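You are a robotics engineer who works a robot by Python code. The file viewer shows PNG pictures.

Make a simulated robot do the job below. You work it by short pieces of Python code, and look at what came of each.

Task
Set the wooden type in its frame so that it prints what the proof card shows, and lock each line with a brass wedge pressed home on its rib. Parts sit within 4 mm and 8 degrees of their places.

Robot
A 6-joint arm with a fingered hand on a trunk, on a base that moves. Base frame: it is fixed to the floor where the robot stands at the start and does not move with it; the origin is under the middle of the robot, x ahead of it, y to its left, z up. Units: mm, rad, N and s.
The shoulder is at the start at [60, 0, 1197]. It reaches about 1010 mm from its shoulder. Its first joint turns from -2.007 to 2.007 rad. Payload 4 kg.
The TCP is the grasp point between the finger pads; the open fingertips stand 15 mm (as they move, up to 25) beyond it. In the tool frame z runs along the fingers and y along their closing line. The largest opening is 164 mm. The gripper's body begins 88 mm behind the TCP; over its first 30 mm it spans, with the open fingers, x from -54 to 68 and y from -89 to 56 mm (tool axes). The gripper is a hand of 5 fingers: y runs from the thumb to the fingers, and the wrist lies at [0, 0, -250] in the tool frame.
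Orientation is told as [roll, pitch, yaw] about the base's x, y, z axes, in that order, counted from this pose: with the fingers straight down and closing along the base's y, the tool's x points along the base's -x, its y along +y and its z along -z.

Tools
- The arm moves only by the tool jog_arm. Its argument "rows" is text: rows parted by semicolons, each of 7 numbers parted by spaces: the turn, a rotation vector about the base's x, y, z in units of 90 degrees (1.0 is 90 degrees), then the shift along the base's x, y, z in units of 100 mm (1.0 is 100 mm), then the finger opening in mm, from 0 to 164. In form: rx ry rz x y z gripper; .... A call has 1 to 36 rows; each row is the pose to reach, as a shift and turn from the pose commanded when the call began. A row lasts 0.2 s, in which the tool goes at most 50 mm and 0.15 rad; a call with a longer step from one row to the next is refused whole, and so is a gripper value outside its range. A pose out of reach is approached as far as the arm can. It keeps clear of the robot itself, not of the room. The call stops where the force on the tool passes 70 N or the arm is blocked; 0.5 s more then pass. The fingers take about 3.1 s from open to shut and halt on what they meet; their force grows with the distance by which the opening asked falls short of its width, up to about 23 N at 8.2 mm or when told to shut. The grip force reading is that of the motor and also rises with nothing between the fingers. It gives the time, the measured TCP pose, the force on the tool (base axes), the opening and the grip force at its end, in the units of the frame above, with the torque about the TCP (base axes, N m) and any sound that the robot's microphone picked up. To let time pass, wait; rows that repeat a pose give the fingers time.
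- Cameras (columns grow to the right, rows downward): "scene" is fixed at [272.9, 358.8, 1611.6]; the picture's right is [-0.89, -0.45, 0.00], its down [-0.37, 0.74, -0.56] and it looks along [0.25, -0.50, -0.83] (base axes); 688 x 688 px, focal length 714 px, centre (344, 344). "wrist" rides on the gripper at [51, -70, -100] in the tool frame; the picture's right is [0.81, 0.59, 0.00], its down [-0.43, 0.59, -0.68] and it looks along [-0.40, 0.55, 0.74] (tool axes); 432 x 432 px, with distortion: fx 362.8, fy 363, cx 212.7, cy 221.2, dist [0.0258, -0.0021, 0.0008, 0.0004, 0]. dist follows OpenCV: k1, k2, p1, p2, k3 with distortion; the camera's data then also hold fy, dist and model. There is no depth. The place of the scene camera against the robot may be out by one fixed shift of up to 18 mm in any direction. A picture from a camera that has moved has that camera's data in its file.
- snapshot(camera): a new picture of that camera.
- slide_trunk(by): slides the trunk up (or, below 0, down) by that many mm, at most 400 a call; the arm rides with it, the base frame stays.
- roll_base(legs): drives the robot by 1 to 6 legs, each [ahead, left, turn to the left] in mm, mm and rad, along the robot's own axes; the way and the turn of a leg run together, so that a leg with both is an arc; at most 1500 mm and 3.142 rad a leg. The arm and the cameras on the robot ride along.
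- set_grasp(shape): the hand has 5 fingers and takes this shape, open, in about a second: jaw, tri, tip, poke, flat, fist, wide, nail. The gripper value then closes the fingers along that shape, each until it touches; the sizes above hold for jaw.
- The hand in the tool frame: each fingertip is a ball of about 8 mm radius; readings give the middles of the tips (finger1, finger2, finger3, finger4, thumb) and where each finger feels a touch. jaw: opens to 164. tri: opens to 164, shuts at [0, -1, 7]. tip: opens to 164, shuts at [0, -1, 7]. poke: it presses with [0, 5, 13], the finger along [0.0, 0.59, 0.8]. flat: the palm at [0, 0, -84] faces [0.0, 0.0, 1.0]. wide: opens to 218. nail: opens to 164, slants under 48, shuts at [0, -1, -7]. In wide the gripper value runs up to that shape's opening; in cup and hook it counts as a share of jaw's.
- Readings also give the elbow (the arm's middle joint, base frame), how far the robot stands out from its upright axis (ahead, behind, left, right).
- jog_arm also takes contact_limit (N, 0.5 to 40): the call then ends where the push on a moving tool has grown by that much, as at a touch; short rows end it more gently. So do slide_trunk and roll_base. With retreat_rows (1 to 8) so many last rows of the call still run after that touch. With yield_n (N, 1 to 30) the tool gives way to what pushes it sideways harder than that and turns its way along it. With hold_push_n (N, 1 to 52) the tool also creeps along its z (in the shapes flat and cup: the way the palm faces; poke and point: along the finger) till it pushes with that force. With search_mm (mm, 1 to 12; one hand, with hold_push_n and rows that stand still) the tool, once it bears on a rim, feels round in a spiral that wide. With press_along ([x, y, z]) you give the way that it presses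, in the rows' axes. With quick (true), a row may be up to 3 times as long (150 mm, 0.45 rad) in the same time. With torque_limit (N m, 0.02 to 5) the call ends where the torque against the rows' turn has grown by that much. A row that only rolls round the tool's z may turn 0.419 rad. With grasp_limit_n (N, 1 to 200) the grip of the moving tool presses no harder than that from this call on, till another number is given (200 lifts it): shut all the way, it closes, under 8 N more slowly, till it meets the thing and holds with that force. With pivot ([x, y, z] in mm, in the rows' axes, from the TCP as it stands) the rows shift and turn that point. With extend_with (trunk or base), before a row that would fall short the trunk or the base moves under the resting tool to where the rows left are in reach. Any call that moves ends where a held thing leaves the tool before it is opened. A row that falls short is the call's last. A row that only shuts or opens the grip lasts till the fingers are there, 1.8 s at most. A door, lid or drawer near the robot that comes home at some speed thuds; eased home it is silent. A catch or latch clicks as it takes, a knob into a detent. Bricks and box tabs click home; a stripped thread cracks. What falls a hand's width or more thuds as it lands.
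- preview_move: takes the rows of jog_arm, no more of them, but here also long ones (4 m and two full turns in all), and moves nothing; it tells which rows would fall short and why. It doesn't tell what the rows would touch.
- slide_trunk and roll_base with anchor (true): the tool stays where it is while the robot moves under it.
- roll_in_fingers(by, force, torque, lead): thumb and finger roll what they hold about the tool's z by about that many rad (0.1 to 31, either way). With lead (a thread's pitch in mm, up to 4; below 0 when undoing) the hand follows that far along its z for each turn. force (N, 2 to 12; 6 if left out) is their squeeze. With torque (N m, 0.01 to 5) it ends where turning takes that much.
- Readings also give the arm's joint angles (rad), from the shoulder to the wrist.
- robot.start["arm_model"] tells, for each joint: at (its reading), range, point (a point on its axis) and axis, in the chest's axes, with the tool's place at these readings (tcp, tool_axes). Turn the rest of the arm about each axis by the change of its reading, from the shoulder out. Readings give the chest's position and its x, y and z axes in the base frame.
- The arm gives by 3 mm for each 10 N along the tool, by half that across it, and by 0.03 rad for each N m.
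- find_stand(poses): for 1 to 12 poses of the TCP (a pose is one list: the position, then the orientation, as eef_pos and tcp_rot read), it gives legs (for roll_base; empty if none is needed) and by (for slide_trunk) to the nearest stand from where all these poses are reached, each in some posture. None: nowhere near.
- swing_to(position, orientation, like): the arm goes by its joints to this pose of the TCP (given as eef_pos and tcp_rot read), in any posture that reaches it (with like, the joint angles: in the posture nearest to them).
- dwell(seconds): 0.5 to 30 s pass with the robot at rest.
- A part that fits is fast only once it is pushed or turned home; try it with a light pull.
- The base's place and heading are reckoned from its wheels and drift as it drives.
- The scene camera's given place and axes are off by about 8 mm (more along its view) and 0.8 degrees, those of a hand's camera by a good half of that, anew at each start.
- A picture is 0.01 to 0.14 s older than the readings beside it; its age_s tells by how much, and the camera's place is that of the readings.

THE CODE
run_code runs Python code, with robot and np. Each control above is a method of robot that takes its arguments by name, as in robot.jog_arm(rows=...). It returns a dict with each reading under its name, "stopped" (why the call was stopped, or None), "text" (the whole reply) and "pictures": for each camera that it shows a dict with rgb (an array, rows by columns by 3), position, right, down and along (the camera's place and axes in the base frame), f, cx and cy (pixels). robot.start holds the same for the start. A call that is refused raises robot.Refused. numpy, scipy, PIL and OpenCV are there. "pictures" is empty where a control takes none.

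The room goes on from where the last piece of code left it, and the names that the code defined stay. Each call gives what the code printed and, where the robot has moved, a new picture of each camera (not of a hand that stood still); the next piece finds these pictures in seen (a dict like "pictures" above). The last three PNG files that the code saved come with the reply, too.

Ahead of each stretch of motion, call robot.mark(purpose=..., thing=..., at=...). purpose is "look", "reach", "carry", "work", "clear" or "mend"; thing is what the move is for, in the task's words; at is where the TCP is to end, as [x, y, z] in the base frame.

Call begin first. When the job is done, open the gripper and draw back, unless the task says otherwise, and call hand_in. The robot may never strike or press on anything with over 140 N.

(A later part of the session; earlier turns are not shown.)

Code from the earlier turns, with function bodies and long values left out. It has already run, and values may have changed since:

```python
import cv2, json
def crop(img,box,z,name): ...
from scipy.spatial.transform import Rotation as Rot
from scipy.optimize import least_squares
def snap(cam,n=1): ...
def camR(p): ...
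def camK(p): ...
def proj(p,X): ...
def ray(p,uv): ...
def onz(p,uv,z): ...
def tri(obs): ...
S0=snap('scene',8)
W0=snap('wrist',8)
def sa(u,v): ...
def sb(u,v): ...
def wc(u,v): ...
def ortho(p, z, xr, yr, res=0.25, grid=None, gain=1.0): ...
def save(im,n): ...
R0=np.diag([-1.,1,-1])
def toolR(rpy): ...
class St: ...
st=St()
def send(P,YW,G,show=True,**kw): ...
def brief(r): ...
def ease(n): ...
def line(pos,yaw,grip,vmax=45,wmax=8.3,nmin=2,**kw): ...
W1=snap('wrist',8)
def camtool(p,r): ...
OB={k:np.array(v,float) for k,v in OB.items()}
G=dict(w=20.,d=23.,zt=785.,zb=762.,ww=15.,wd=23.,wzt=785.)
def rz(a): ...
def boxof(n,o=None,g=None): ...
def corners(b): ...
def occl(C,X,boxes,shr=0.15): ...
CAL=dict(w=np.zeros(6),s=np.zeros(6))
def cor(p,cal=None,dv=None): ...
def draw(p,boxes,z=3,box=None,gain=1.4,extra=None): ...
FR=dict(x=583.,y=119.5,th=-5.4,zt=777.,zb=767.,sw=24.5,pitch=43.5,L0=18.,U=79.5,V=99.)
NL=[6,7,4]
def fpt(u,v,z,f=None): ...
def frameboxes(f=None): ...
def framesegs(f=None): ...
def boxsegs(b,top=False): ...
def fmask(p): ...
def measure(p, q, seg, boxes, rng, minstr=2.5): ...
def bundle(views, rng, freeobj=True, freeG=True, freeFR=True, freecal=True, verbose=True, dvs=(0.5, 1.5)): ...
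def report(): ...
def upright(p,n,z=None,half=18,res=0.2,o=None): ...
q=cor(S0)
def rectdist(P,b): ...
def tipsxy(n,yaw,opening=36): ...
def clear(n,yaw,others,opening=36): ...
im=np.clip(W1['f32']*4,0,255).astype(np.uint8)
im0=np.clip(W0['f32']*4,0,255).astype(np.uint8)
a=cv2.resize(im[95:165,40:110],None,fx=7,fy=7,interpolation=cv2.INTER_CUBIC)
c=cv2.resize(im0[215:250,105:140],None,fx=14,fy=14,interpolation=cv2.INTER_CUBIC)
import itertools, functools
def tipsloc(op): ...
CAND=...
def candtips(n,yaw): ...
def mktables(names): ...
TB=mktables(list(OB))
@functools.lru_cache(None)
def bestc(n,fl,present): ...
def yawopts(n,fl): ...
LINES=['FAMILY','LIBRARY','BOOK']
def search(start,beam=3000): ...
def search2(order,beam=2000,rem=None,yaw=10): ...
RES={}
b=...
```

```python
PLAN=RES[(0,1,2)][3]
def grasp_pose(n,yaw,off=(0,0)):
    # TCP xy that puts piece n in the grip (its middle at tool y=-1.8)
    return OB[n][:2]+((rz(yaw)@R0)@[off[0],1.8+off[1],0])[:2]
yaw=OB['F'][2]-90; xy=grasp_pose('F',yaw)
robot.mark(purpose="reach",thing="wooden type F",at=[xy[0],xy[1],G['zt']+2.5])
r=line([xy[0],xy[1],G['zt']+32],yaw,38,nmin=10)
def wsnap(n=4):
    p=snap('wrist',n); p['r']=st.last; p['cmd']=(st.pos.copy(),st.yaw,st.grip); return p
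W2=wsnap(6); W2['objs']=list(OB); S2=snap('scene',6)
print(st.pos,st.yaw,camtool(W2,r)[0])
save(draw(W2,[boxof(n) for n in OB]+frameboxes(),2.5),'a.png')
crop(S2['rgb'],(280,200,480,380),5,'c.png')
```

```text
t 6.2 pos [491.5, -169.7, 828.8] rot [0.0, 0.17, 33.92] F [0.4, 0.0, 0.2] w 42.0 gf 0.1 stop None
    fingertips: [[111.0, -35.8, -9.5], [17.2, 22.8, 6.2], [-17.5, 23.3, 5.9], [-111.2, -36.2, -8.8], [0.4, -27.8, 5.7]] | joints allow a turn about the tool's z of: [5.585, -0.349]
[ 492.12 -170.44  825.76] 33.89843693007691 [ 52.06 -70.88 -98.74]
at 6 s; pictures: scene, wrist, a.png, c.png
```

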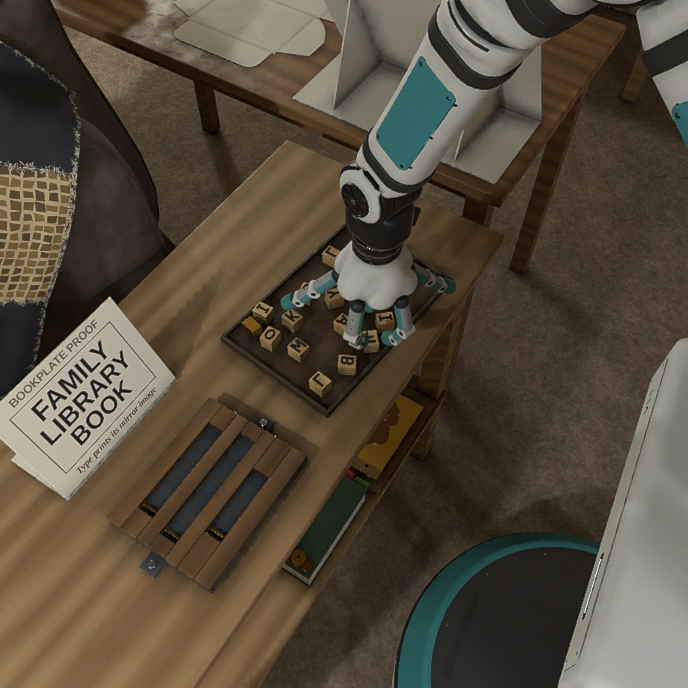

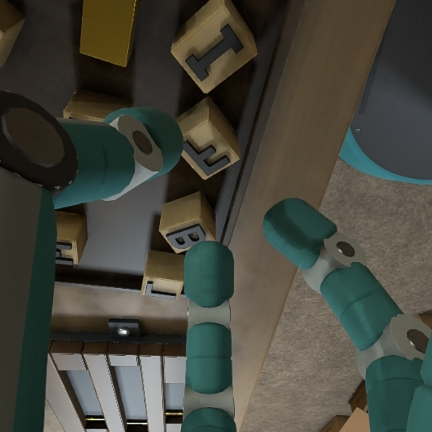

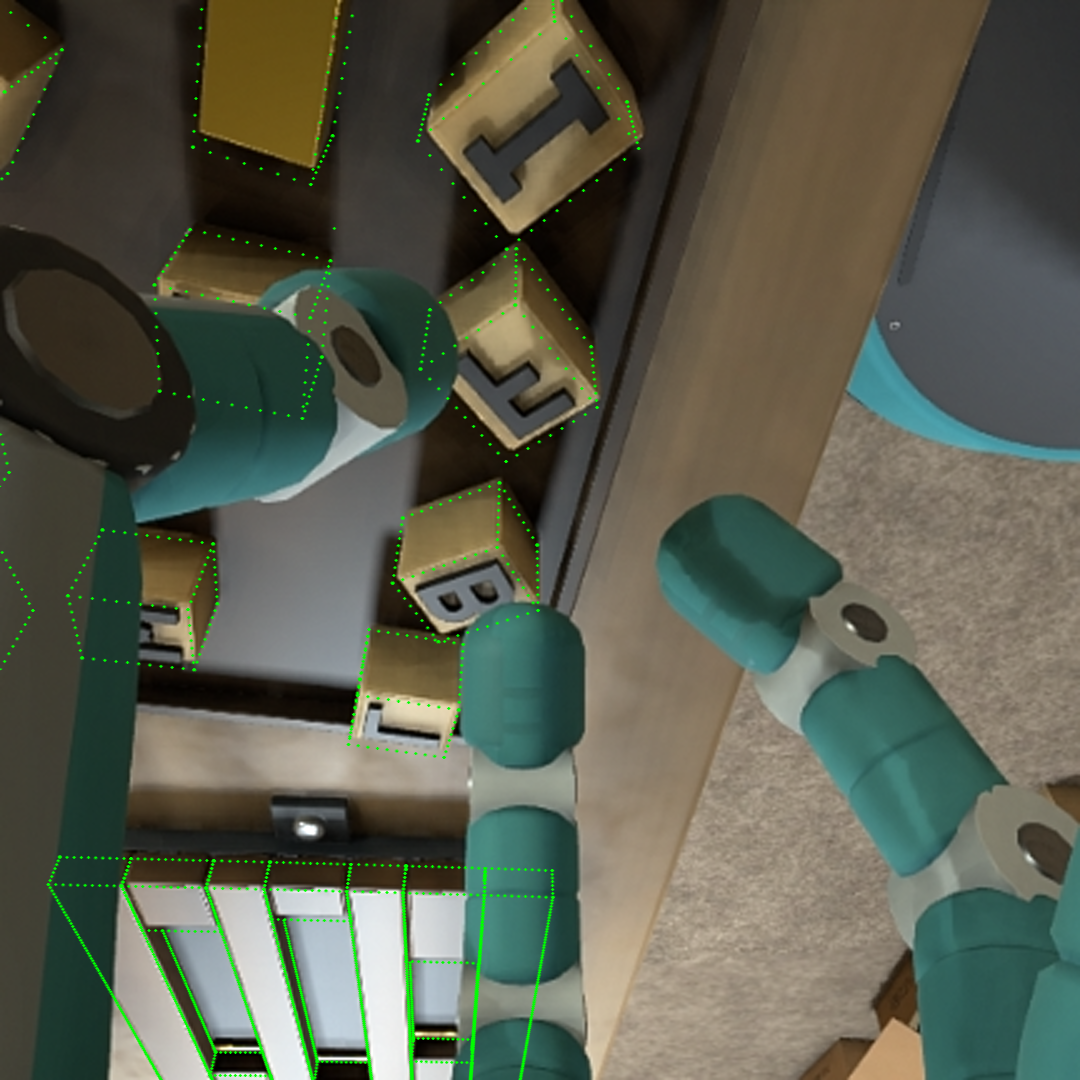

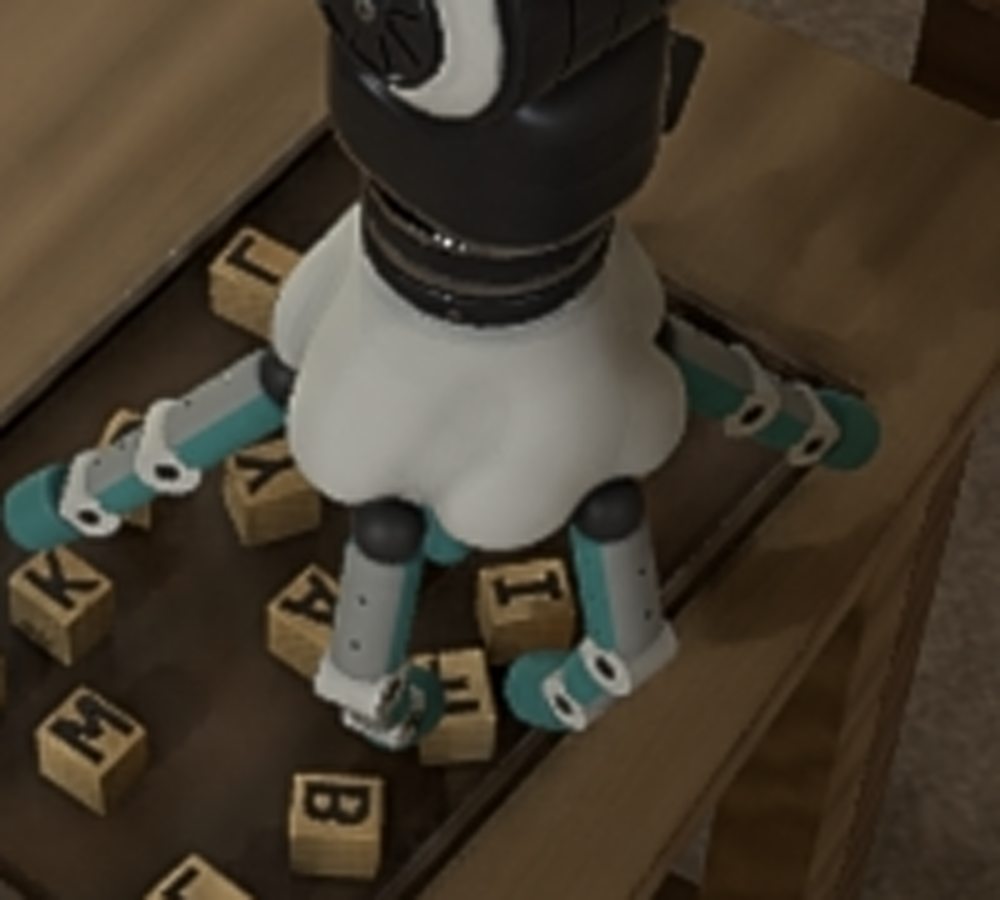

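```python
CT0=np.array([51.2,-70.7,-100.6]); 
RC=camtool(W2,W2['r'])[1]
def toolcam(p=None):
    # wrist camera in the tool frame, with calibration
    q=dict(W2); q['position']=CT0.copy(); q['right'],q['down'],q['along']=RC; q['dv']=np.zeros(6); return cor(q)
tc=toolcam()
def onplane(q,uv,n,d):
    D=ray(q,uv); t=(d-q['position']@n)/(D@n); return q['position']+D*t[:,None]
e=np.array([.588,.809,0]); n=np.array([.809,-.588,0])
for uv in ([345.3,248.6],[417,342]):
    X=onplane(tc,uv,n,9)[0]; print('finger2 joint r,z',X@e,X[2])
for uv in ([142,142],[32,137]):
    X=onplane(tc,uv,np.array([1.,0,0]),9)[0]; print('thumb joint r,z',-X[1],X[2])
def drawtips(p,tips,z=2.5,rad=8):
    im=cv2.resize(np.clip(p['f32']*1.5,0,255).astype(np.uint8),None,fx=z,fy=z,interpolation=cv2.INTER_CUBIC); tc=toolcam()
    for T in tips:
        T=np.array(T,float); d=T-tc['position']; d/=np.linalg.norm(d); a=np.cross(d,[0,0,1]);a/=np.linalg.norm(a);b=np.cross(d,a)
        an=np.linspace(0,6.283,40)[:,None]
        for u in (proj(tc,T+rad*(np.cos(an)*a+np.sin(an)*b))+.5)*z-.5:
            if abs(u).max()<3000: cv2.circle(im,(int(u[0]),int(u[1])),1,(255,0,0),-1)
    return im
ft=W2['r']['fingertips']
save(drawtips(W2,[ft[1],ft[2],ft[4]]),'a.png'); ft=W1['r']['fingertips']
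save(drawtips(W1,[ft[1],ft[2],ft[4]]),'b.png')
def handmask(p,op=None):
    # rough mask of thumb and fingers
    m=fmask(p).astype(np.uint8)
    cv2.fillPoly(m,[np.array([[0,85],[60,100],[80,115],[140,100],[165,170],[130,205],[62,215],[52,432],[0,432]])],1)
    cv2.fillPoly(m,[np.array([[180,290],[238,290],[238,432],[180,432]])],1)
    cv2.fillPoly(m,[np.array([[290,270],[335,225],[432,305],[432,432],[360,432]])],1)
    p['mask']=m>0
handmask(W2)
VIEWS=[S0,W0,W1,W2]
for rg in (5,3,2): bundle(VIEWS,rg)
report(); print([p['dv'] for p in VIEWS]); print(OB['F'])
save(draw(W2,[boxof(n) for n in OB]+frameboxes(),2.5),'c.png')
```

```text
finger2 joint r,z 46.64379252795428 -14.501106796352502
finger2 joint r,z 59.77109040809469 -46.870106815846924
thumb joint r,z 40.787232641138196 -18.567123191307033
thumb joint r,z 61.70264129721846 -45.72718908512281
n 1253 med [0.22, 0.24, 0.21, 0.21]
n 1257 med [0.22, 0.21, 0.18, 0.19]
n 1296 med [0.22, 0.2, 0.18, 0.2]
CAL {'w': array([-2.04, -0.5 ,  0.32,  2.51, -5.06, -0.62]), 's': array([-3.  , -5.02, -7.9 , -2.66, -8.61, -5.65])}
{'w': np.float64(19.84), 'd': np.float64(23.91), 'zt': np.float64(793.08), 'zb': np.float64(772.25), 'ww': np.float64(16.34), 'wd': np.float64(24.35), 'wzt': np.float64(792.82)}
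{'x': np.float64(581.45), 'y': np.float64(114.67), 'th': np.float64(-6.23), 'zt': np.float64(785.22), 'zb': np.float64(785.16), 'sw': np.float64(26.54), 'pitch': np.float64(43.99), 'L0': np.float64(19.06), 'U': np.float64(79.12), 'V': np.float64(99.85)}
[array([-0., -0., -0., -0., -0., -0.]), array([-0.11,  0.21,  0.06,  1.72,  0.23, -1.33]), array([ 0.16, -0.66,  0.05, -1.44, -0.22,  0.27]), array([-0.11,  0.43, -0.1 , -0.12, -0.32,  1.02])]
[ 495.44 -174.14  123.48]
at 6 s; pictures: a.png, b.png, c.png
```

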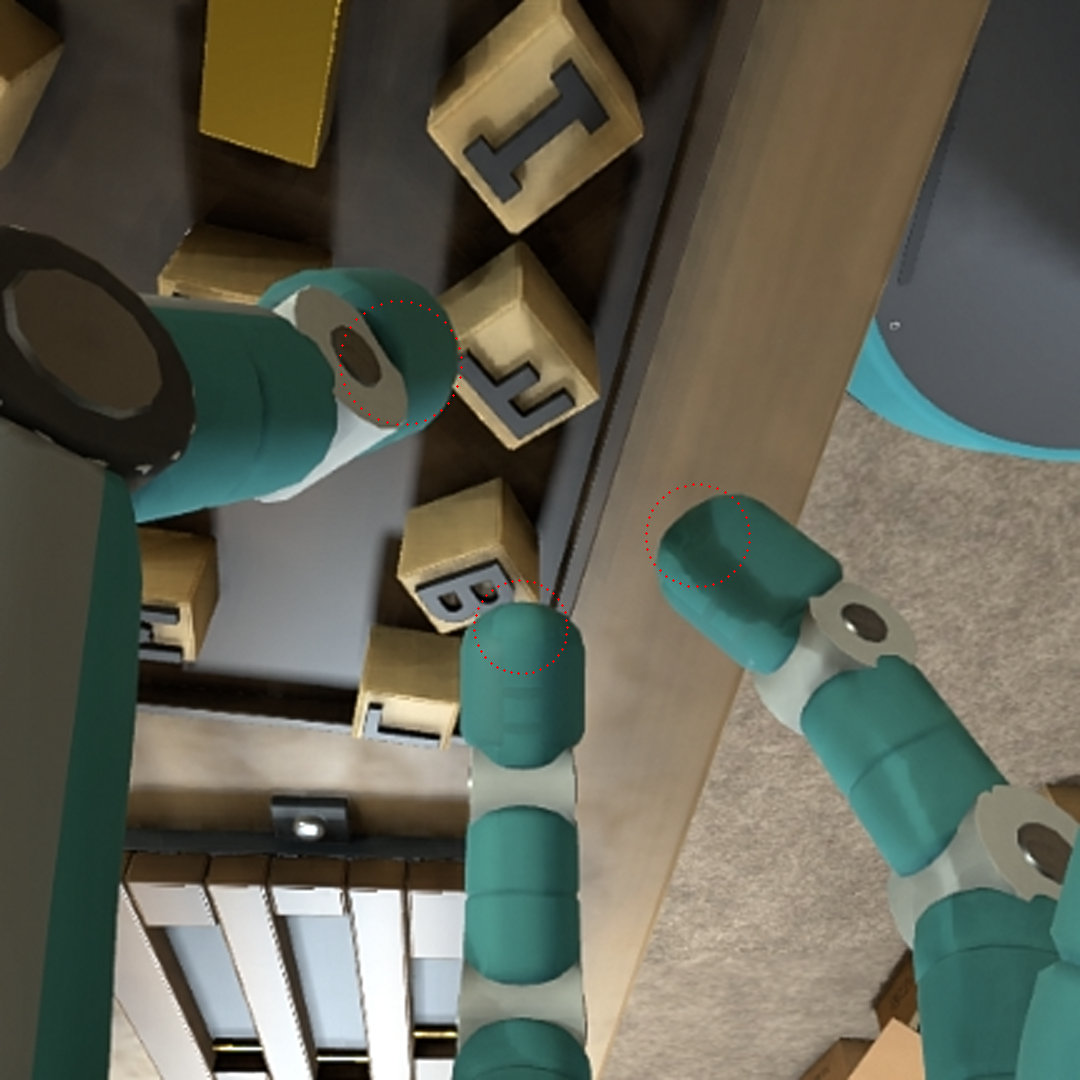

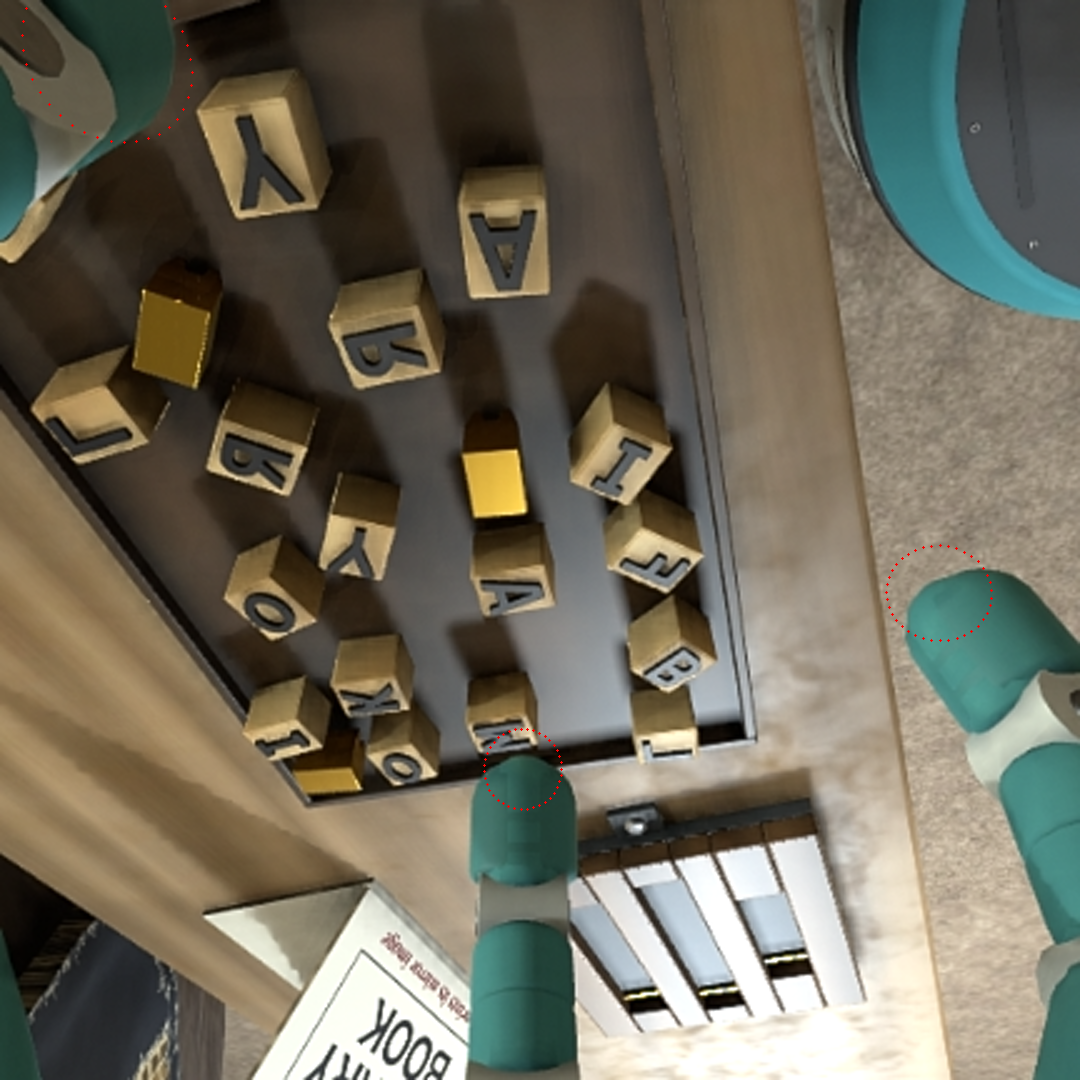

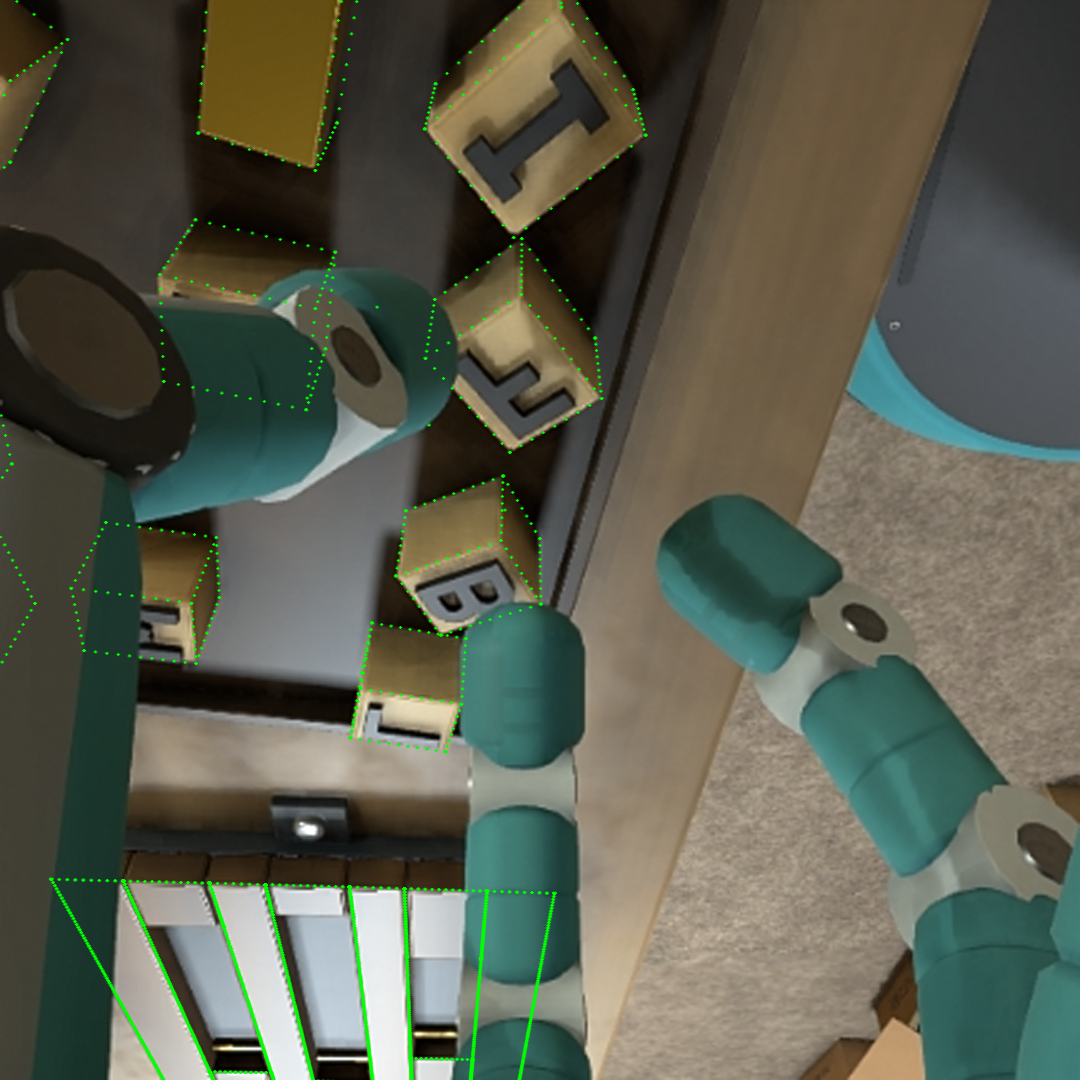

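```python
CT0=np.array([51.2,-70.5,-100.0])
RC=np.linalg.svd(sum(camtool(p,p['r'])[1] for p in (W0,W1,W2))); RC=RC[0]@RC[2]
TCB=dict(W2); TCB['position']=CT0.copy(); TCB['right'],TCB['down'],TCB['along']=RC; TCB['dv']=np.zeros(6)
def toolcam(cal=None): return cor(TCB,cal)
def toolpose(p):
    q=cor(p); tc=toolcam(); R=camR(q).T@camR(tc)
    return q['position']-R@tc['position'], R
def yawof(R,near):
    e=np.degrees(Rot.from_matrix(R@R0).as_euler('xyz')); e[2]+=360*np.round((near-e[2])/360); return e
EXTRA=[lambda cal:[(proj(toolcam(cal),np.array([-.59*35,.807*35,-3.]))[0]-209.0)/1.0]]
FDEPTH=[9.2,0.3]
def bundle(views,rng,freeobj=True,freeG=True,freeFR=True,freecal=True,verbose=True,dvs=(0.7,1.5),rngF=None):
    obs=[]; fs=framesegs()
    for vi,p in enumerate(views):
        q=cor(p); boxes=[boxof(n) for n in p['objs']]+frameboxes()+p.get('occ',[])
        for n in p['objs']:
            for k,sg in enumerate(boxsegs(boxof(n),n[0]=='W')):
                for m in measure(p,q,sg,boxes,rng): obs.append((vi,n,k)+m)
        if p.get('useframe',True):
            for k,sg in enumerate(fs):
                for m in measure(p,q,sg,boxes,rngF or min(rng,2)): obs.append((vi,'FR',k)+m)
    names=sorted({o[1] for o in obs}-{'FR'}); gk=list(G); fk=list(FR)
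    for p in views: p.setdefault('dv',np.zeros(6))
    x0=np.r_[CAL['w'],CAL['s'],[G[k] for k in gk],[FR[k] for k in fk],np.concatenate([OB[n] for n in names]+[[]]),np.concatenate([p['dv'] for p in views])]
    iG=12;iF=iG+len(gk);iO=iF+len(fk);iV=iO+3*len(names)
    free=np.ones(len(x0),bool); free[:12]=freecal; free[iG:iF]=freeG; free[iF:iO]=freeFR
    free[iO:iV]=freeobj if isinstance(freeobj,bool) else np.repeat([n in freeobj for n in names],3)
    VI=np.array([o[0] for o in obs]); T=np.array([o[3] for o in obs]); UV=np.array([o[4] for o in obs]); N=np.array([o[5] for o in obs])
    Wt=np.minimum(1,np.array([o[6] for o in obs])/8)*np.array([0.6 if o[1]=='FR' else 1 for o in obs])
    # edges are bevelled: near views are less sure in pixels
    SI=np.array([12*len(names)+o[2] if o[1]=='FR' else 12*names.index(o[1])+o[2] for o in obs])
    S=np.concatenate([boxsegs(boxof(n)) for n in names]+[framesegs()])[SI]
    dist=np.array([np.linalg.norm(S[i].mean(0)-views[VI[i]]['position'])/views[VI[i]]['f'] for i in range(len(obs))])
    sig=np.hypot(0.35,0.2/dist)
    sv=np.concatenate([np.r_[[dvs[0]]*3,[dvs[1]]*3] if 'dist' in p else np.full(6,.01) for p in views])
    def un(y):
        x=x0.copy(); x[free]=y
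        return x,dict(w=x[:6],s=x[6:12]),dict(zip(gk,x[iG:iF])),dict(zip(fk,x[iF:iO]))
    cache={}
    def res(y,raw=False):
        x,cal,g,f=un(y); Sl=[]
        for i,n in enumerate(names):
            b=boxof(n,x[iO+3*i:iO+3*i+3],g)
            if b not in cache: cache[b]=boxsegs(b)
            Sl.append(cache[b])
        kf=tuple(f.values())
        if kf not in cache: cache[kf]=framesegs(f)
        S=np.concatenate(Sl+[cache[kf]])[SI]
        X=S[:,0]+T[:,None]*(S[:,1]-S[:,0]); e=np.zeros(len(obs))
        for vi,p in enumerate(views):
            m=VI==vi
            if m.any(): e[m]=((proj(cor(p,cal,x[iV+6*vi:iV+6*vi+6]),X[m])-UV[m])*N[m]).sum(1)
        if raw: return e
        e=e*Wt/sig; e=np.sign(e)*np.sqrt(2*np.log1p(e*e/2))
        return np.r_[e,x[:3]/3,x[3:6]/6,x[6:9]/12,x[9:12]/10,x[iV:]/sv,(x[iG:iV]-x0[iG:iV])/10,(f['zt']-f['zb']-FDEPTH[0])/FDEPTH[1],np.concatenate([np.ravel(fn(cal)) for fn in EXTRA])]
    sol=least_squares(res,x0[free],max_nfev=15,x_scale=1.0)
    x,cal,g,f=un(sol.x); CAL.update({k:v.copy() for k,v in cal.items()});G.update({k:float(v) for k,v in g.items()});FR.update({k:float(v) for k,v in f.items()})
    for i,n in enumerate(names): OB[n]=x[iO+3*i:iO+3*i+3].copy()
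    for vi,p in enumerate(views): p['dv']=x[iV+6*vi:iV+6*vi+6].copy()
    e=res(sol.x,True)
    if verbose: print('n',len(obs),'med',[round(float(np.median(abs(e[VI==v]))),2) if (VI==v).any() else None for v in range(len(views))])
FR.update(zb=FR['zt']-9.2,sw=26.0,L0=18.7)
for rg in (2.5,2,2): bundle(VIEWS,rg)
report(); print([p['dv'] for p in VIEWS]); print(OB['F'])
T,R=toolpose(W2); print('tool',T,yawof(R,st.yaw),'cmd',st.pos,st.yaw,'F in tool',(np.r_[OB['F'][:2],G['zt']]-T)@R)
tc=toolcam()
for uv in ([345.3,248.6],[417,342]):
    X=onplane(tc,uv,n_:=np.array([.809,-.588,0]),9)[0]; print('finger2 joint r,z',X@np.array([.588,.809,0]),X[2])
for uv in ([142,142],[32,137]):
    X=onplane(tc,uv,np.array([1.,0,0]),9)[0]; print('thumb joint r,z',-X[1],X[2])
print('rim',tri([(cor(S0),sa(473,830)),(cor(W0),wc(880,612)),(cor(W1),np.array([786.5,770])/2.6-.3)]), tri([(cor(S0),sa(45,530)),(cor(W0),wc(485,714)),(cor(W1),np.array([321,839])/2.6-.3)]))
save(draw(W2,[boxof(n) for n in OB]+frameboxes(),2.5),'c.png')
```

```text
n 1249 med [0.21, 0.2, 0.18, 0.22]
n 1250 med [0.2, 0.2, 0.18, 0.22]
n 1250 med [0.2, 0.2, 0.18, 0.22]
CAL {'w': array([ 0.71, -0.16,  0.53,  2.44, -5.07, -1.15]), 's': array([-1.88, -4.17, -6.08, -2.5 , -9.63, -5.95])}
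{'w': 19.8, 'd': 23.86, 'zt': 793.76, 'zb': 773.02, 'ww': 16.36, 'wd': 24.35, 'wzt': 793.49}
{'x': 578.59, 'y': 114.28, 'th': -6.2, 'zt': 786.03, 'zb': 776.72, 'sw': 26.35, 'pitch': 43.86, 'L0': 18.81, 'U': 78.73, 'V': 99.52}
[array([-0., -0., -0., -0., -0., -0.]), array([-0.26,  0.1 ,  0.19,  1.26,  0.2 , -1.37]), array([ 0.22, -0.97, -0.18, -1.32, -0.14,  0.3 ]), array([-0.21,  0.86,  0.02,  0.21, -0.17,  0.96])]
[ 492.81 -173.43  123.62]
tool [ 491.31 -169.83  828.14] [-0.01  0.13 33.91] cmd [ 492.12 -170.44  825.76] 33.89843693007691 F in tool [ 0.69 -3.82 34.38]
finger2 joint r,z 46.747686754935366 -13.449168674603783
finger2 joint r,z 59.930811351626126 -46.01255374718505
thumb joint r,z 41.20422085705799 -17.798899041335332
thumb joint r,z 62.17644367002894 -45.05953648501932
rim (array([494.57, -46.35, 778.9 ]), [array([0.4, 0.4]), array([-0.5,  0.5]), array([ 0.2, -0.4])]) (array([688.54, -87.64, 778.22]), [array([-0.1, -0.2]), array([0.2, 0.2]), array([ 0.1, -0.5])])
at 6 s; pictures: c.png
```

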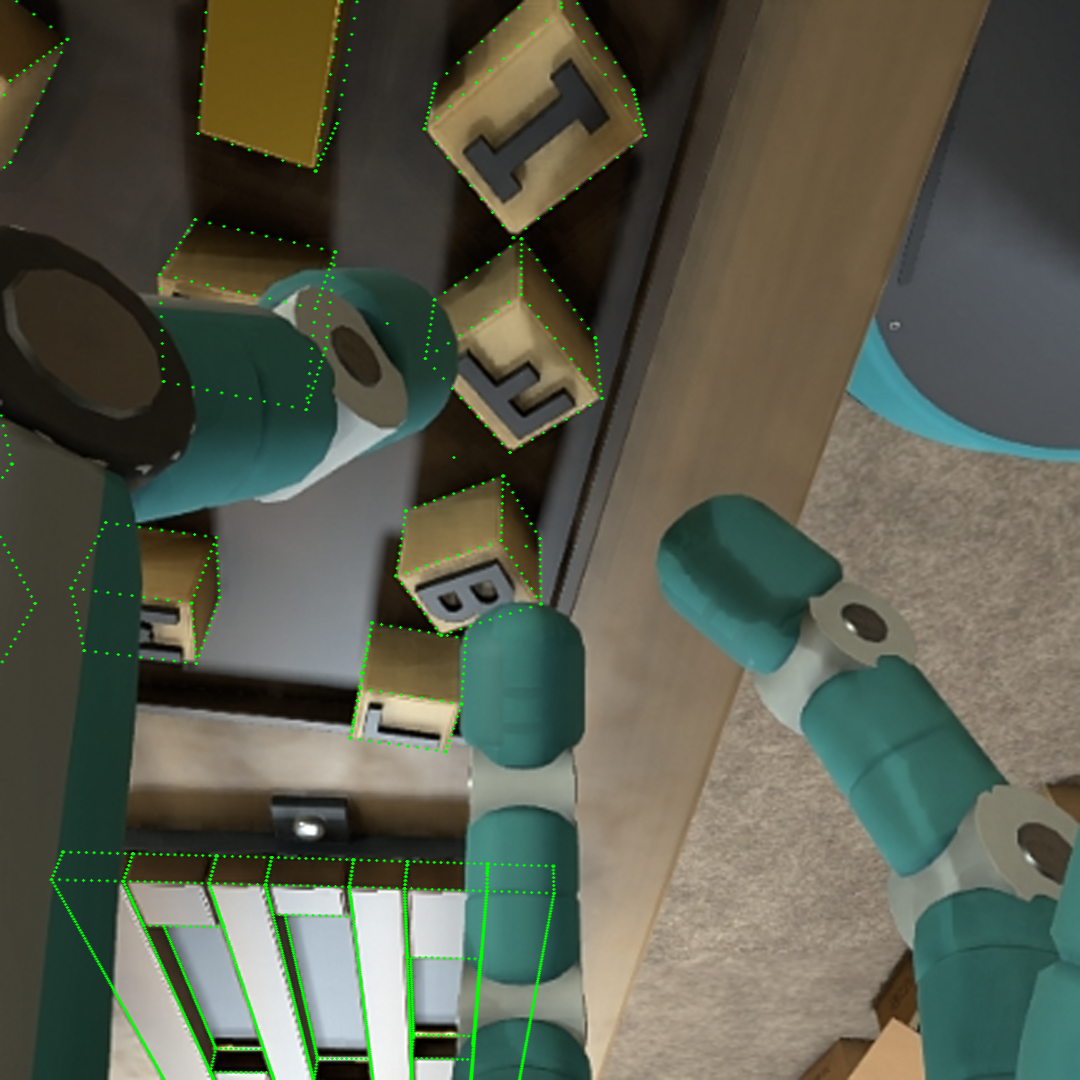

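```python
T,R=toolpose(W2)
xy=grasp_pose('F',st.yaw); d=np.r_[xy,G['zt']+1.0]-T
p0=st.pos.copy()
P=[p0+d*[1,1,.3],p0+d*[1,1,.6],p0+d*[1,1,.85],p0+d]
r=send(P,[st.yaw]*4,[38]*4,contact_limit=5)
W3=wsnap(4); W3['objs']=list(OB); handmask(W3)
print(toolpose(W3)[0],st.pos)
save(draw(W3,[boxof(n) for n in OB]+frameboxes(),2.5),'c.png')
ft=r['fingertips']; save(drawtips(W3,[ft[1],ft[2],ft[4]]),'a.png')
```

```text
t 7.9 pos [494.6, -171.7, 793.4] rot [0.0, 0.17, 33.92] F [0.9, -0.6, 0.6] w 36.4 gf 0.0 stop None
    fingertips: [[111.8, -35.9, -10.3], [14.6, 22.0, 6.6], [-16.1, 22.5, 7.5], [-112.1, -35.8, -9.4], [-0.2, -27.2, 6.8]] | joints allow a turn about the tool's z of: [5.585, -0.349]
[ 492.71 -171.9   795.34] [ 492.61 -172.55  792.38]
at 8 s; pictures: scene, wrist, c.png, a.png
```

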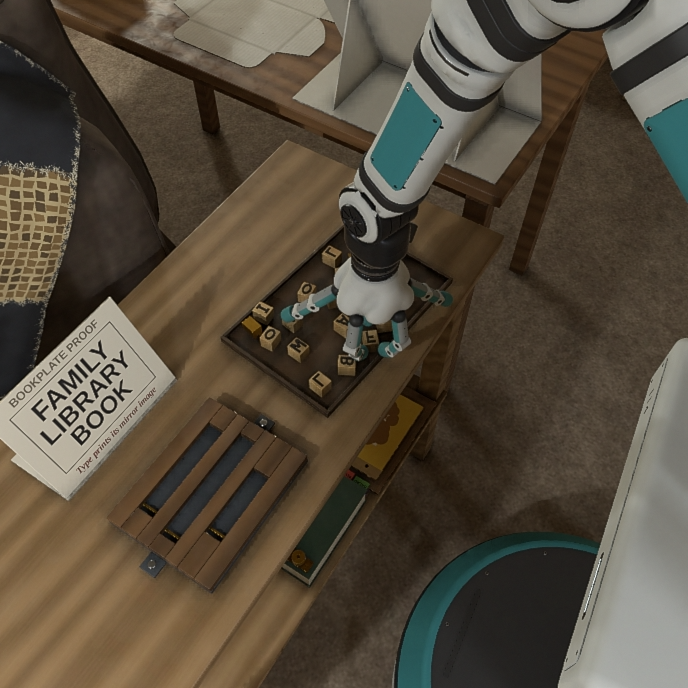

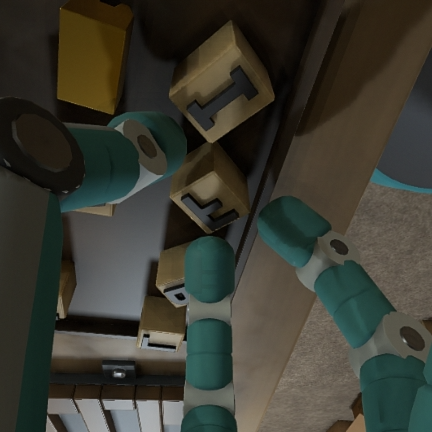

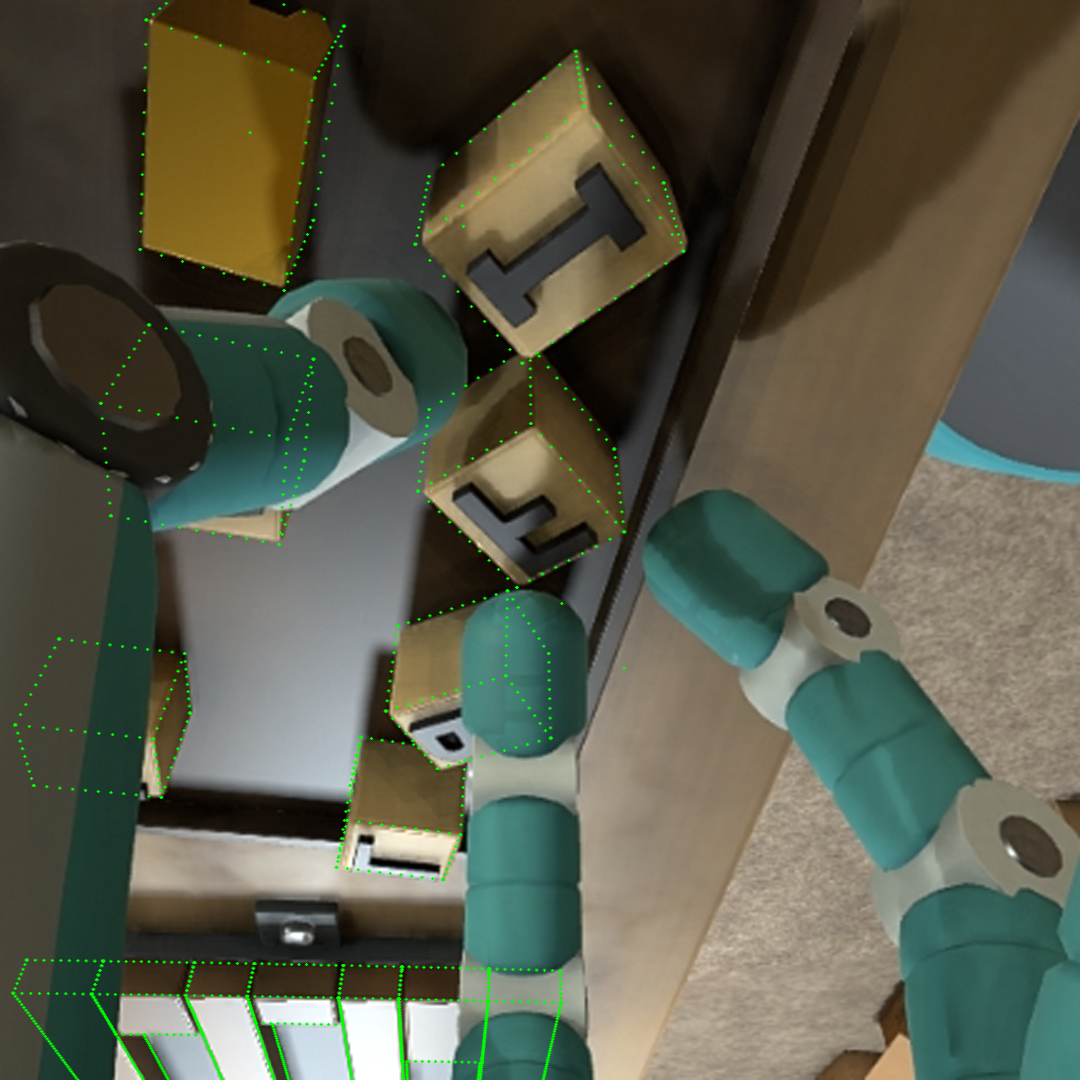

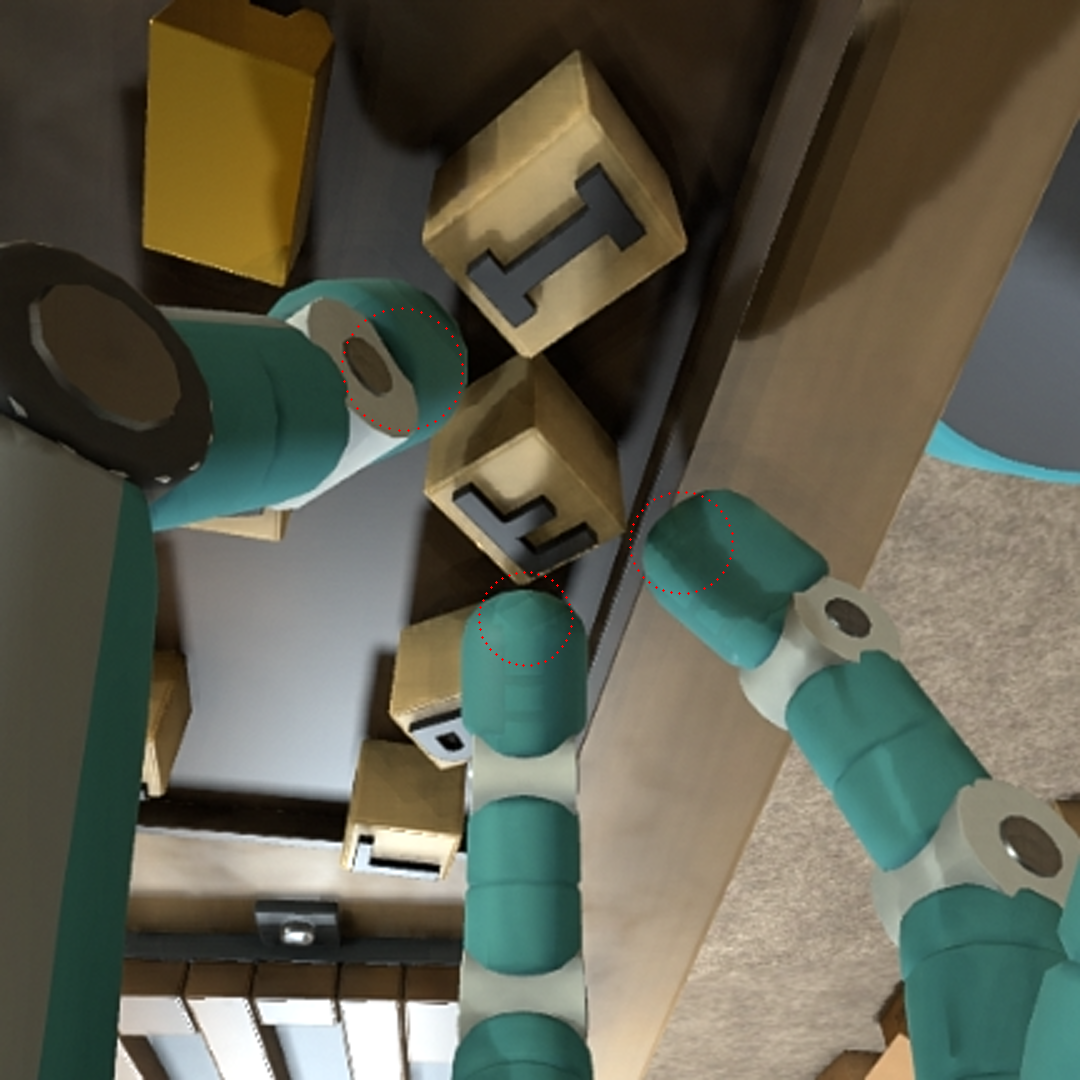

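```python
r=send([st.pos.copy()],[st.yaw],[0],grasp_limit_n=8,show=False); print(r['text'])
W4=wsnap(4); W4['objs']=list(OB); handmask(W4)
print(toolpose(W4)[0],st.pos)
save(draw(W4,[boxof(n) for n in OB]+frameboxes(),6,(130,90,310,280)),'c.png')
ft=r['fingertips']; save(drawtips(W4,[ft[1],ft[2],ft[4]],6)[540:1680,780:1860],'a.png')
```

```text
t: 9.1
eef_pos: [494.5, -171.6, 793.5]
tcp_rot: [0.0, 0.002, 0.592]
force: [-0.7, -0.5, -0.1]
mean force: [0.14, -0.16, 0.45]
wrist_torque: [0.01, -0.02, -0.01]
width: 23.7
gripper_force: 7.7
shape: tip
fingertips: [[107.7, -34.6, -6.1], [10.4, 14.9, 5.8], [-9.9, 16.1, 7.4], [-108.0, -34.7, -6.4], [0.6, -19.8, 6.1]]
touch: [-, [9.9, 9.5, 5.5], [-9.4, 9.2, 7.1], -, [-0.2, -15.3, 6.0]]
joint angles: [0.377, 0.819, 0.0, 1.96, 0.0, 0.363, -2.539]
elbow: [323.0, -103.1, 1409.2]
joints allow a turn about the tool's z of: [5.585, -0.349]
trunk travel left (down, up): [-725.0, 265.0]
robot x, y, heading: [1.9, 0.6, -0.0]
stands out: [615.0, 308.0, 308.0, 308.0]
chest position: [2.1, 0.4, 1196.7]
chest axes: [[1.0, 0.0, -0.0016], [0.0, 1.0, 0.0], [0.0016, 0.0, 1.0]]
[ 492.73 -171.92  795.42] [ 492.61 -172.55  792.38]
at 9 s; pictures: scene, wrist, c.png, a.png
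```

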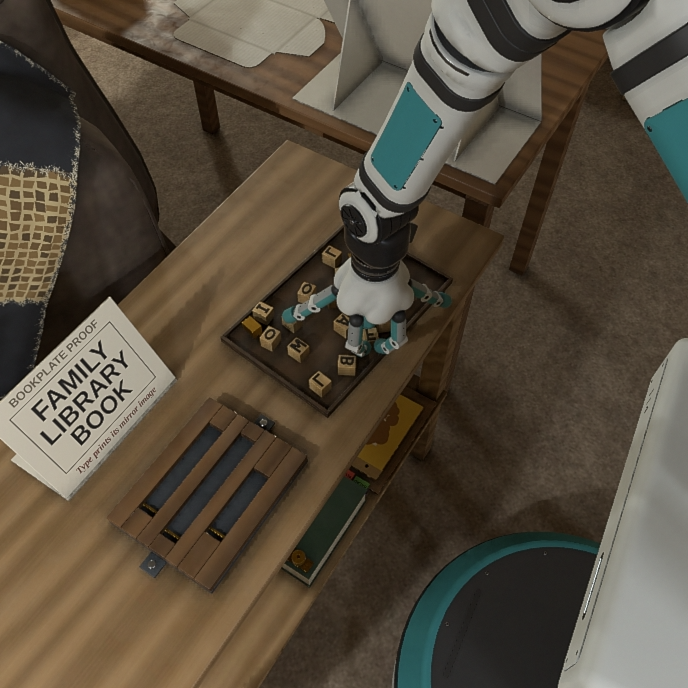

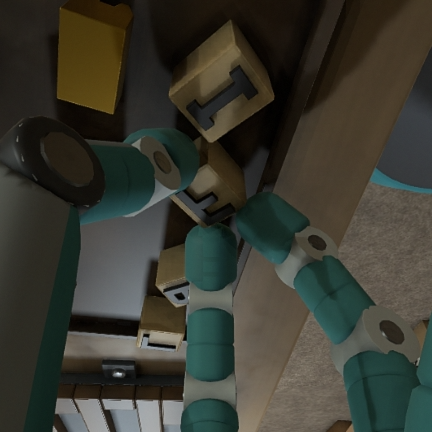

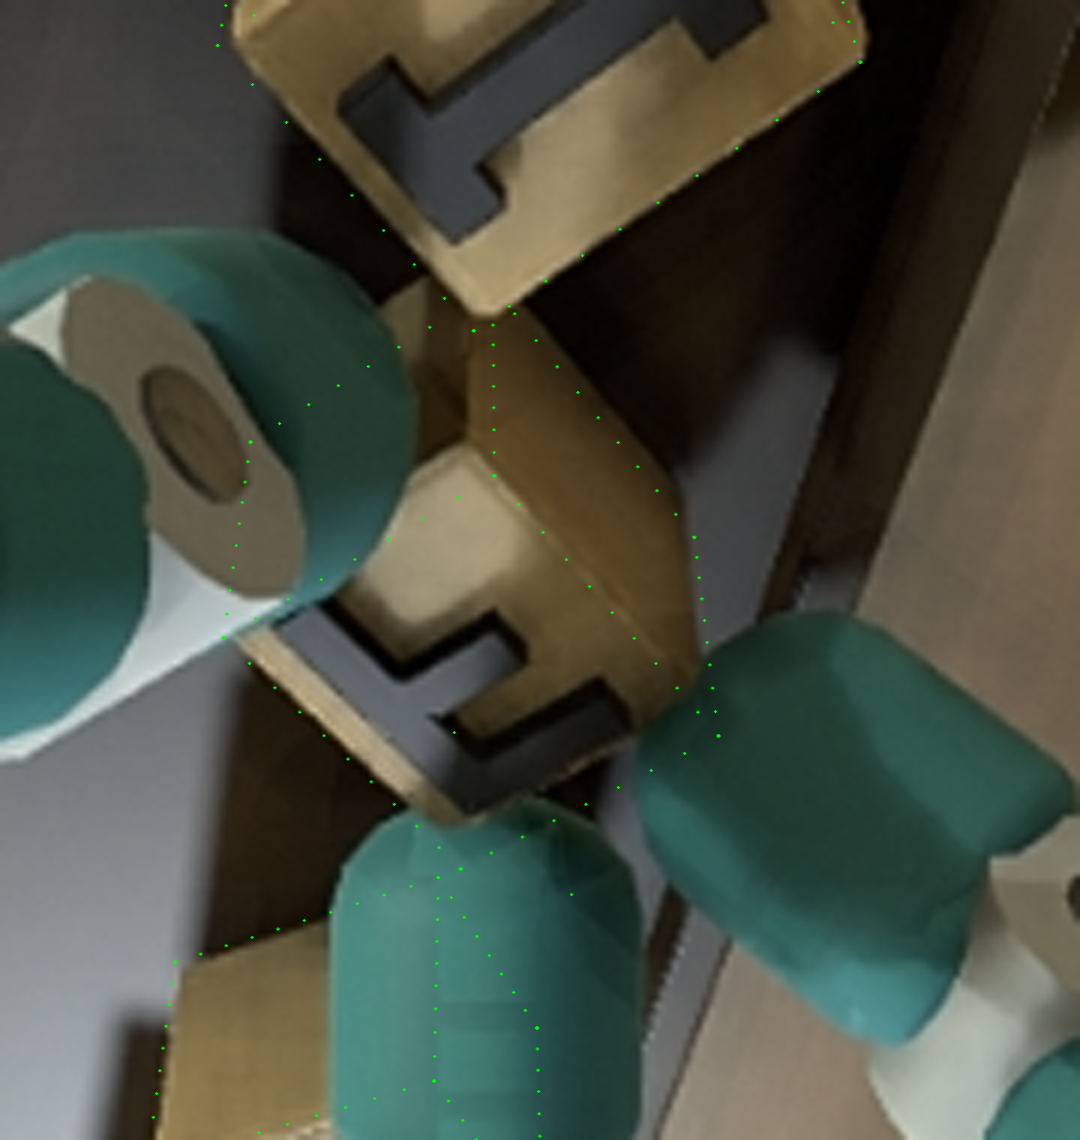

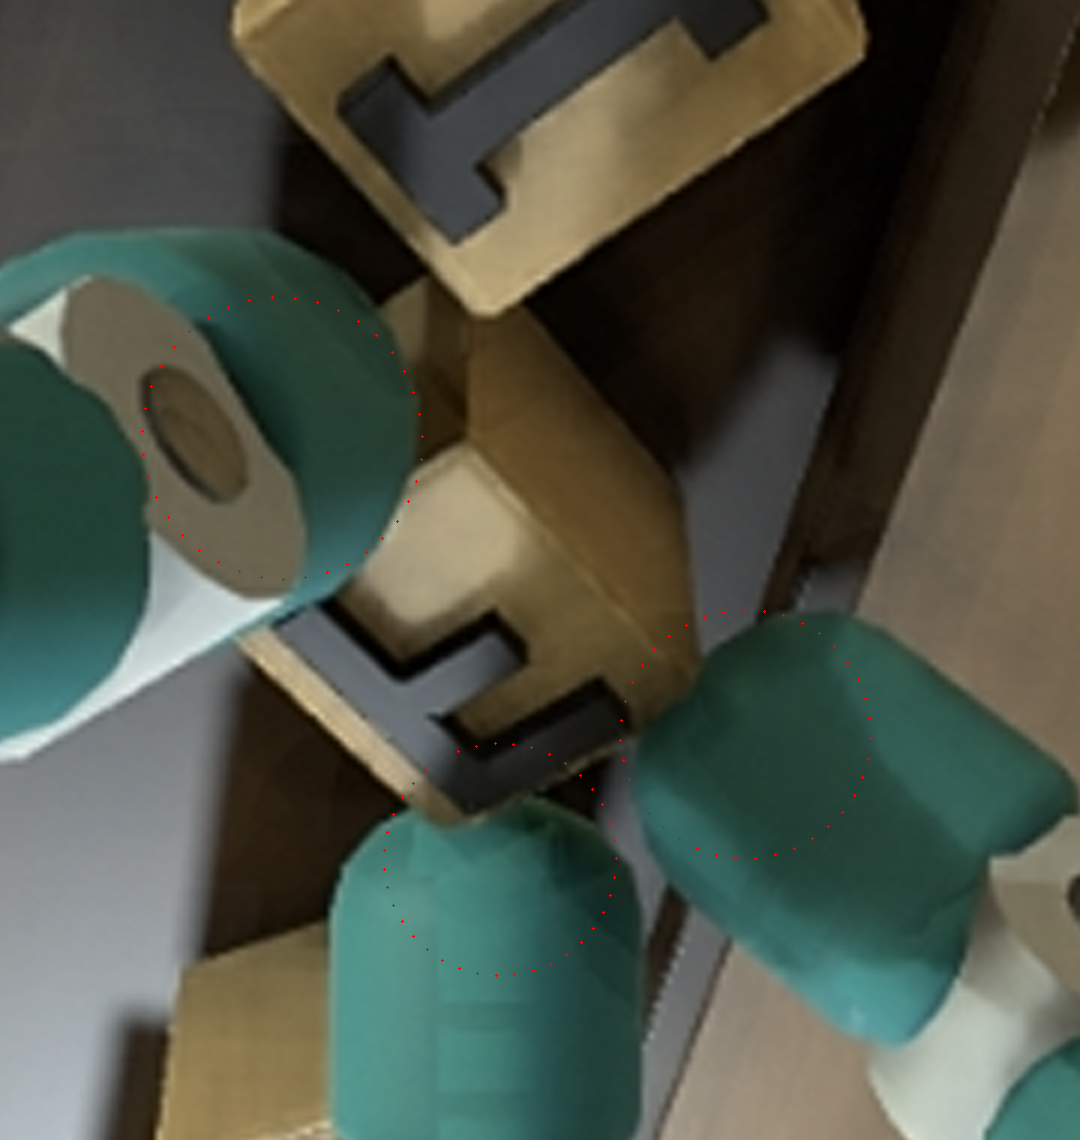

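```python
def smooth(t): t=np.clip(t,0,1); return t*t*(3-2*t)
CARD0=np.array([711.,-2,770]); CARDV=np.array([21.3,207,0])/208.1; CARDU=np.array([CARDV[1],-CARDV[0],0])
def cardgap(pos,yaw):
    R=rz(yaw)@R0; pts=np.array([[112,-36,-9],[-112,-36,-9],[51,-70,-100],[70,-96,-110],[0,0,15],[0,-62,-46],[36,49,-46],[-36,49,-46]])@R.T+pos
    d=pts-CARD0; v=d@CARDV; u=d@CARDU; z=d[:,2]
    g=(np.minimum(z,135)*0.5-u)*0.89
    return float(np.min(np.maximum.reduce([g,-v,v-210,z-140]))-12)
def arc(pos,yaw,grip,ztrav,lift=None,vmax=44,wmax=8.4,bend=0,g0=None,yawspan=(0.1,0.88),gspan=(0.15,0.6)):
    # up, across and down in one flowing path; gives rows
    a=st.pos.copy(); b=np.array(pos,float); g0=st.grip if g0 is None else g0
    lift=(ztrav-a[2]) if lift is None else lift
    pre=[a+[0,0,lift*f] for f in (0.2,0.55,0.9)] if lift>8 else []
    a2=pre[-1] if pre else a
    D=np.linalg.norm((b-a)[:2]); dy=abs(yaw-st.yaw)
    n=int(max(4,np.ceil(1.3*D/vmax)+1,np.ceil(1.13*dy/wmax/yawspan[1])))
    t=np.arange(1,n+1)/n; s=0.6*smooth(t)+0.4*t
    P=[];Y=[];Gp=[]
    for ti,si in zip(t,s):
        p=a2+(b-a2)*si; p[0]+=bend*np.sin(np.pi*si)
        p[2]=a2[2]+(b[2]-a2[2])*smooth(ti)+(ztrav+6-max(a2[2],b[2]))*np.sin(np.pi*ti)**.8*(ti<1)
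        u=min(1,ti/yawspan[1]); P.append(p); Y.append(st.yaw+(yaw-st.yaw)*(0.25*smooth(u)+0.75*u)); Gp.append(g0+(grip-g0)*smooth((ti-gspan[0])/(gspan[1]-gspan[0])))
    return pre+P,[st.yaw]*len(pre)+Y,[g0]*len(pre)+Gp
def slot(k,i,du=0,dv=0):
    n=NL[k]; L=(n*20+FR['L0'])/2
    v=-L+10+20*i if i<n else L-8.6
    return fpt((1-k)*FR['pitch']+du,v+dv,0)[:2]
yp=FR['th']-90
xy=slot(0,0,0,2.5)+((rz(yp)@R0)@[0,2.9,0])[:2]
tgt=np.r_[xy,FR['zt']+22.4+8]-np.array([0,0,3.])
P,Y,Gp=arc(tgt,yp,0,826,bend=-15)
print(len(P),min(cardgap(p,y) for p,y in zip(P,Y)),np.round(np.diff(Y),1),np.round(np.array(P)[:,2]))
robot.mark(purpose="carry",thing="wooden type F",at=[xy[0],xy[1],799])
r=send(P,Y,Gp)
W5=wsnap(6); W5['objs']=[n for n in OB if n!='F']; handmask(W5)
T,R=toolpose(W5); print(T,yawof(R,st.yaw),st.pos)
save(draw(W5,[boxof(n) for n in W5['objs']]+frameboxes(),2.5),'c.png')
```

```text
23 70.49760069920325 [ 0.   0.  -5.8 -6.4 -6.9 -7.3 -7.7 -7.9 -8.1 -8.3 -8.3 -8.3 -8.2 -8.1 -7.8 -7.5 -7.2 -6.7 -6.2 -3.4  0.   0. ] [799. 811. 823. 825. 826. 827. 828. 828. 829. 829. 828. 828. 827. 827. 826. 825. 823. 822. 821. 819. 817. 816. 813.]
t 12.2 pos [532.2, -76.6, 829.0] rot [0.0, -0.11, -31.28] F [-0.4, -0.4, 1.5] w 11.8 gf 0.1 stop stopped in row 14: the held thing left the tool; the commanded pose is now the measured one
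    fingertips: [[111.8, -35.8, -9.6], [8.0, 11.1, 7.0], [-7.8, 10.7, 7.1], [-111.2, -35.7, -9.9], [0.0, -16.6, 6.7]] | joints allow a turn about the tool's z of: [4.189, -1.745] | stopped in row 14: the held thing left the tool; the commanded pose is now the measured one
[532.14 -76.08 830.85] [ -0.02   0.03 -31.17] [532.2 -76.6 829. ]
at 12 s; pictures: scene, wrist, c.png
```

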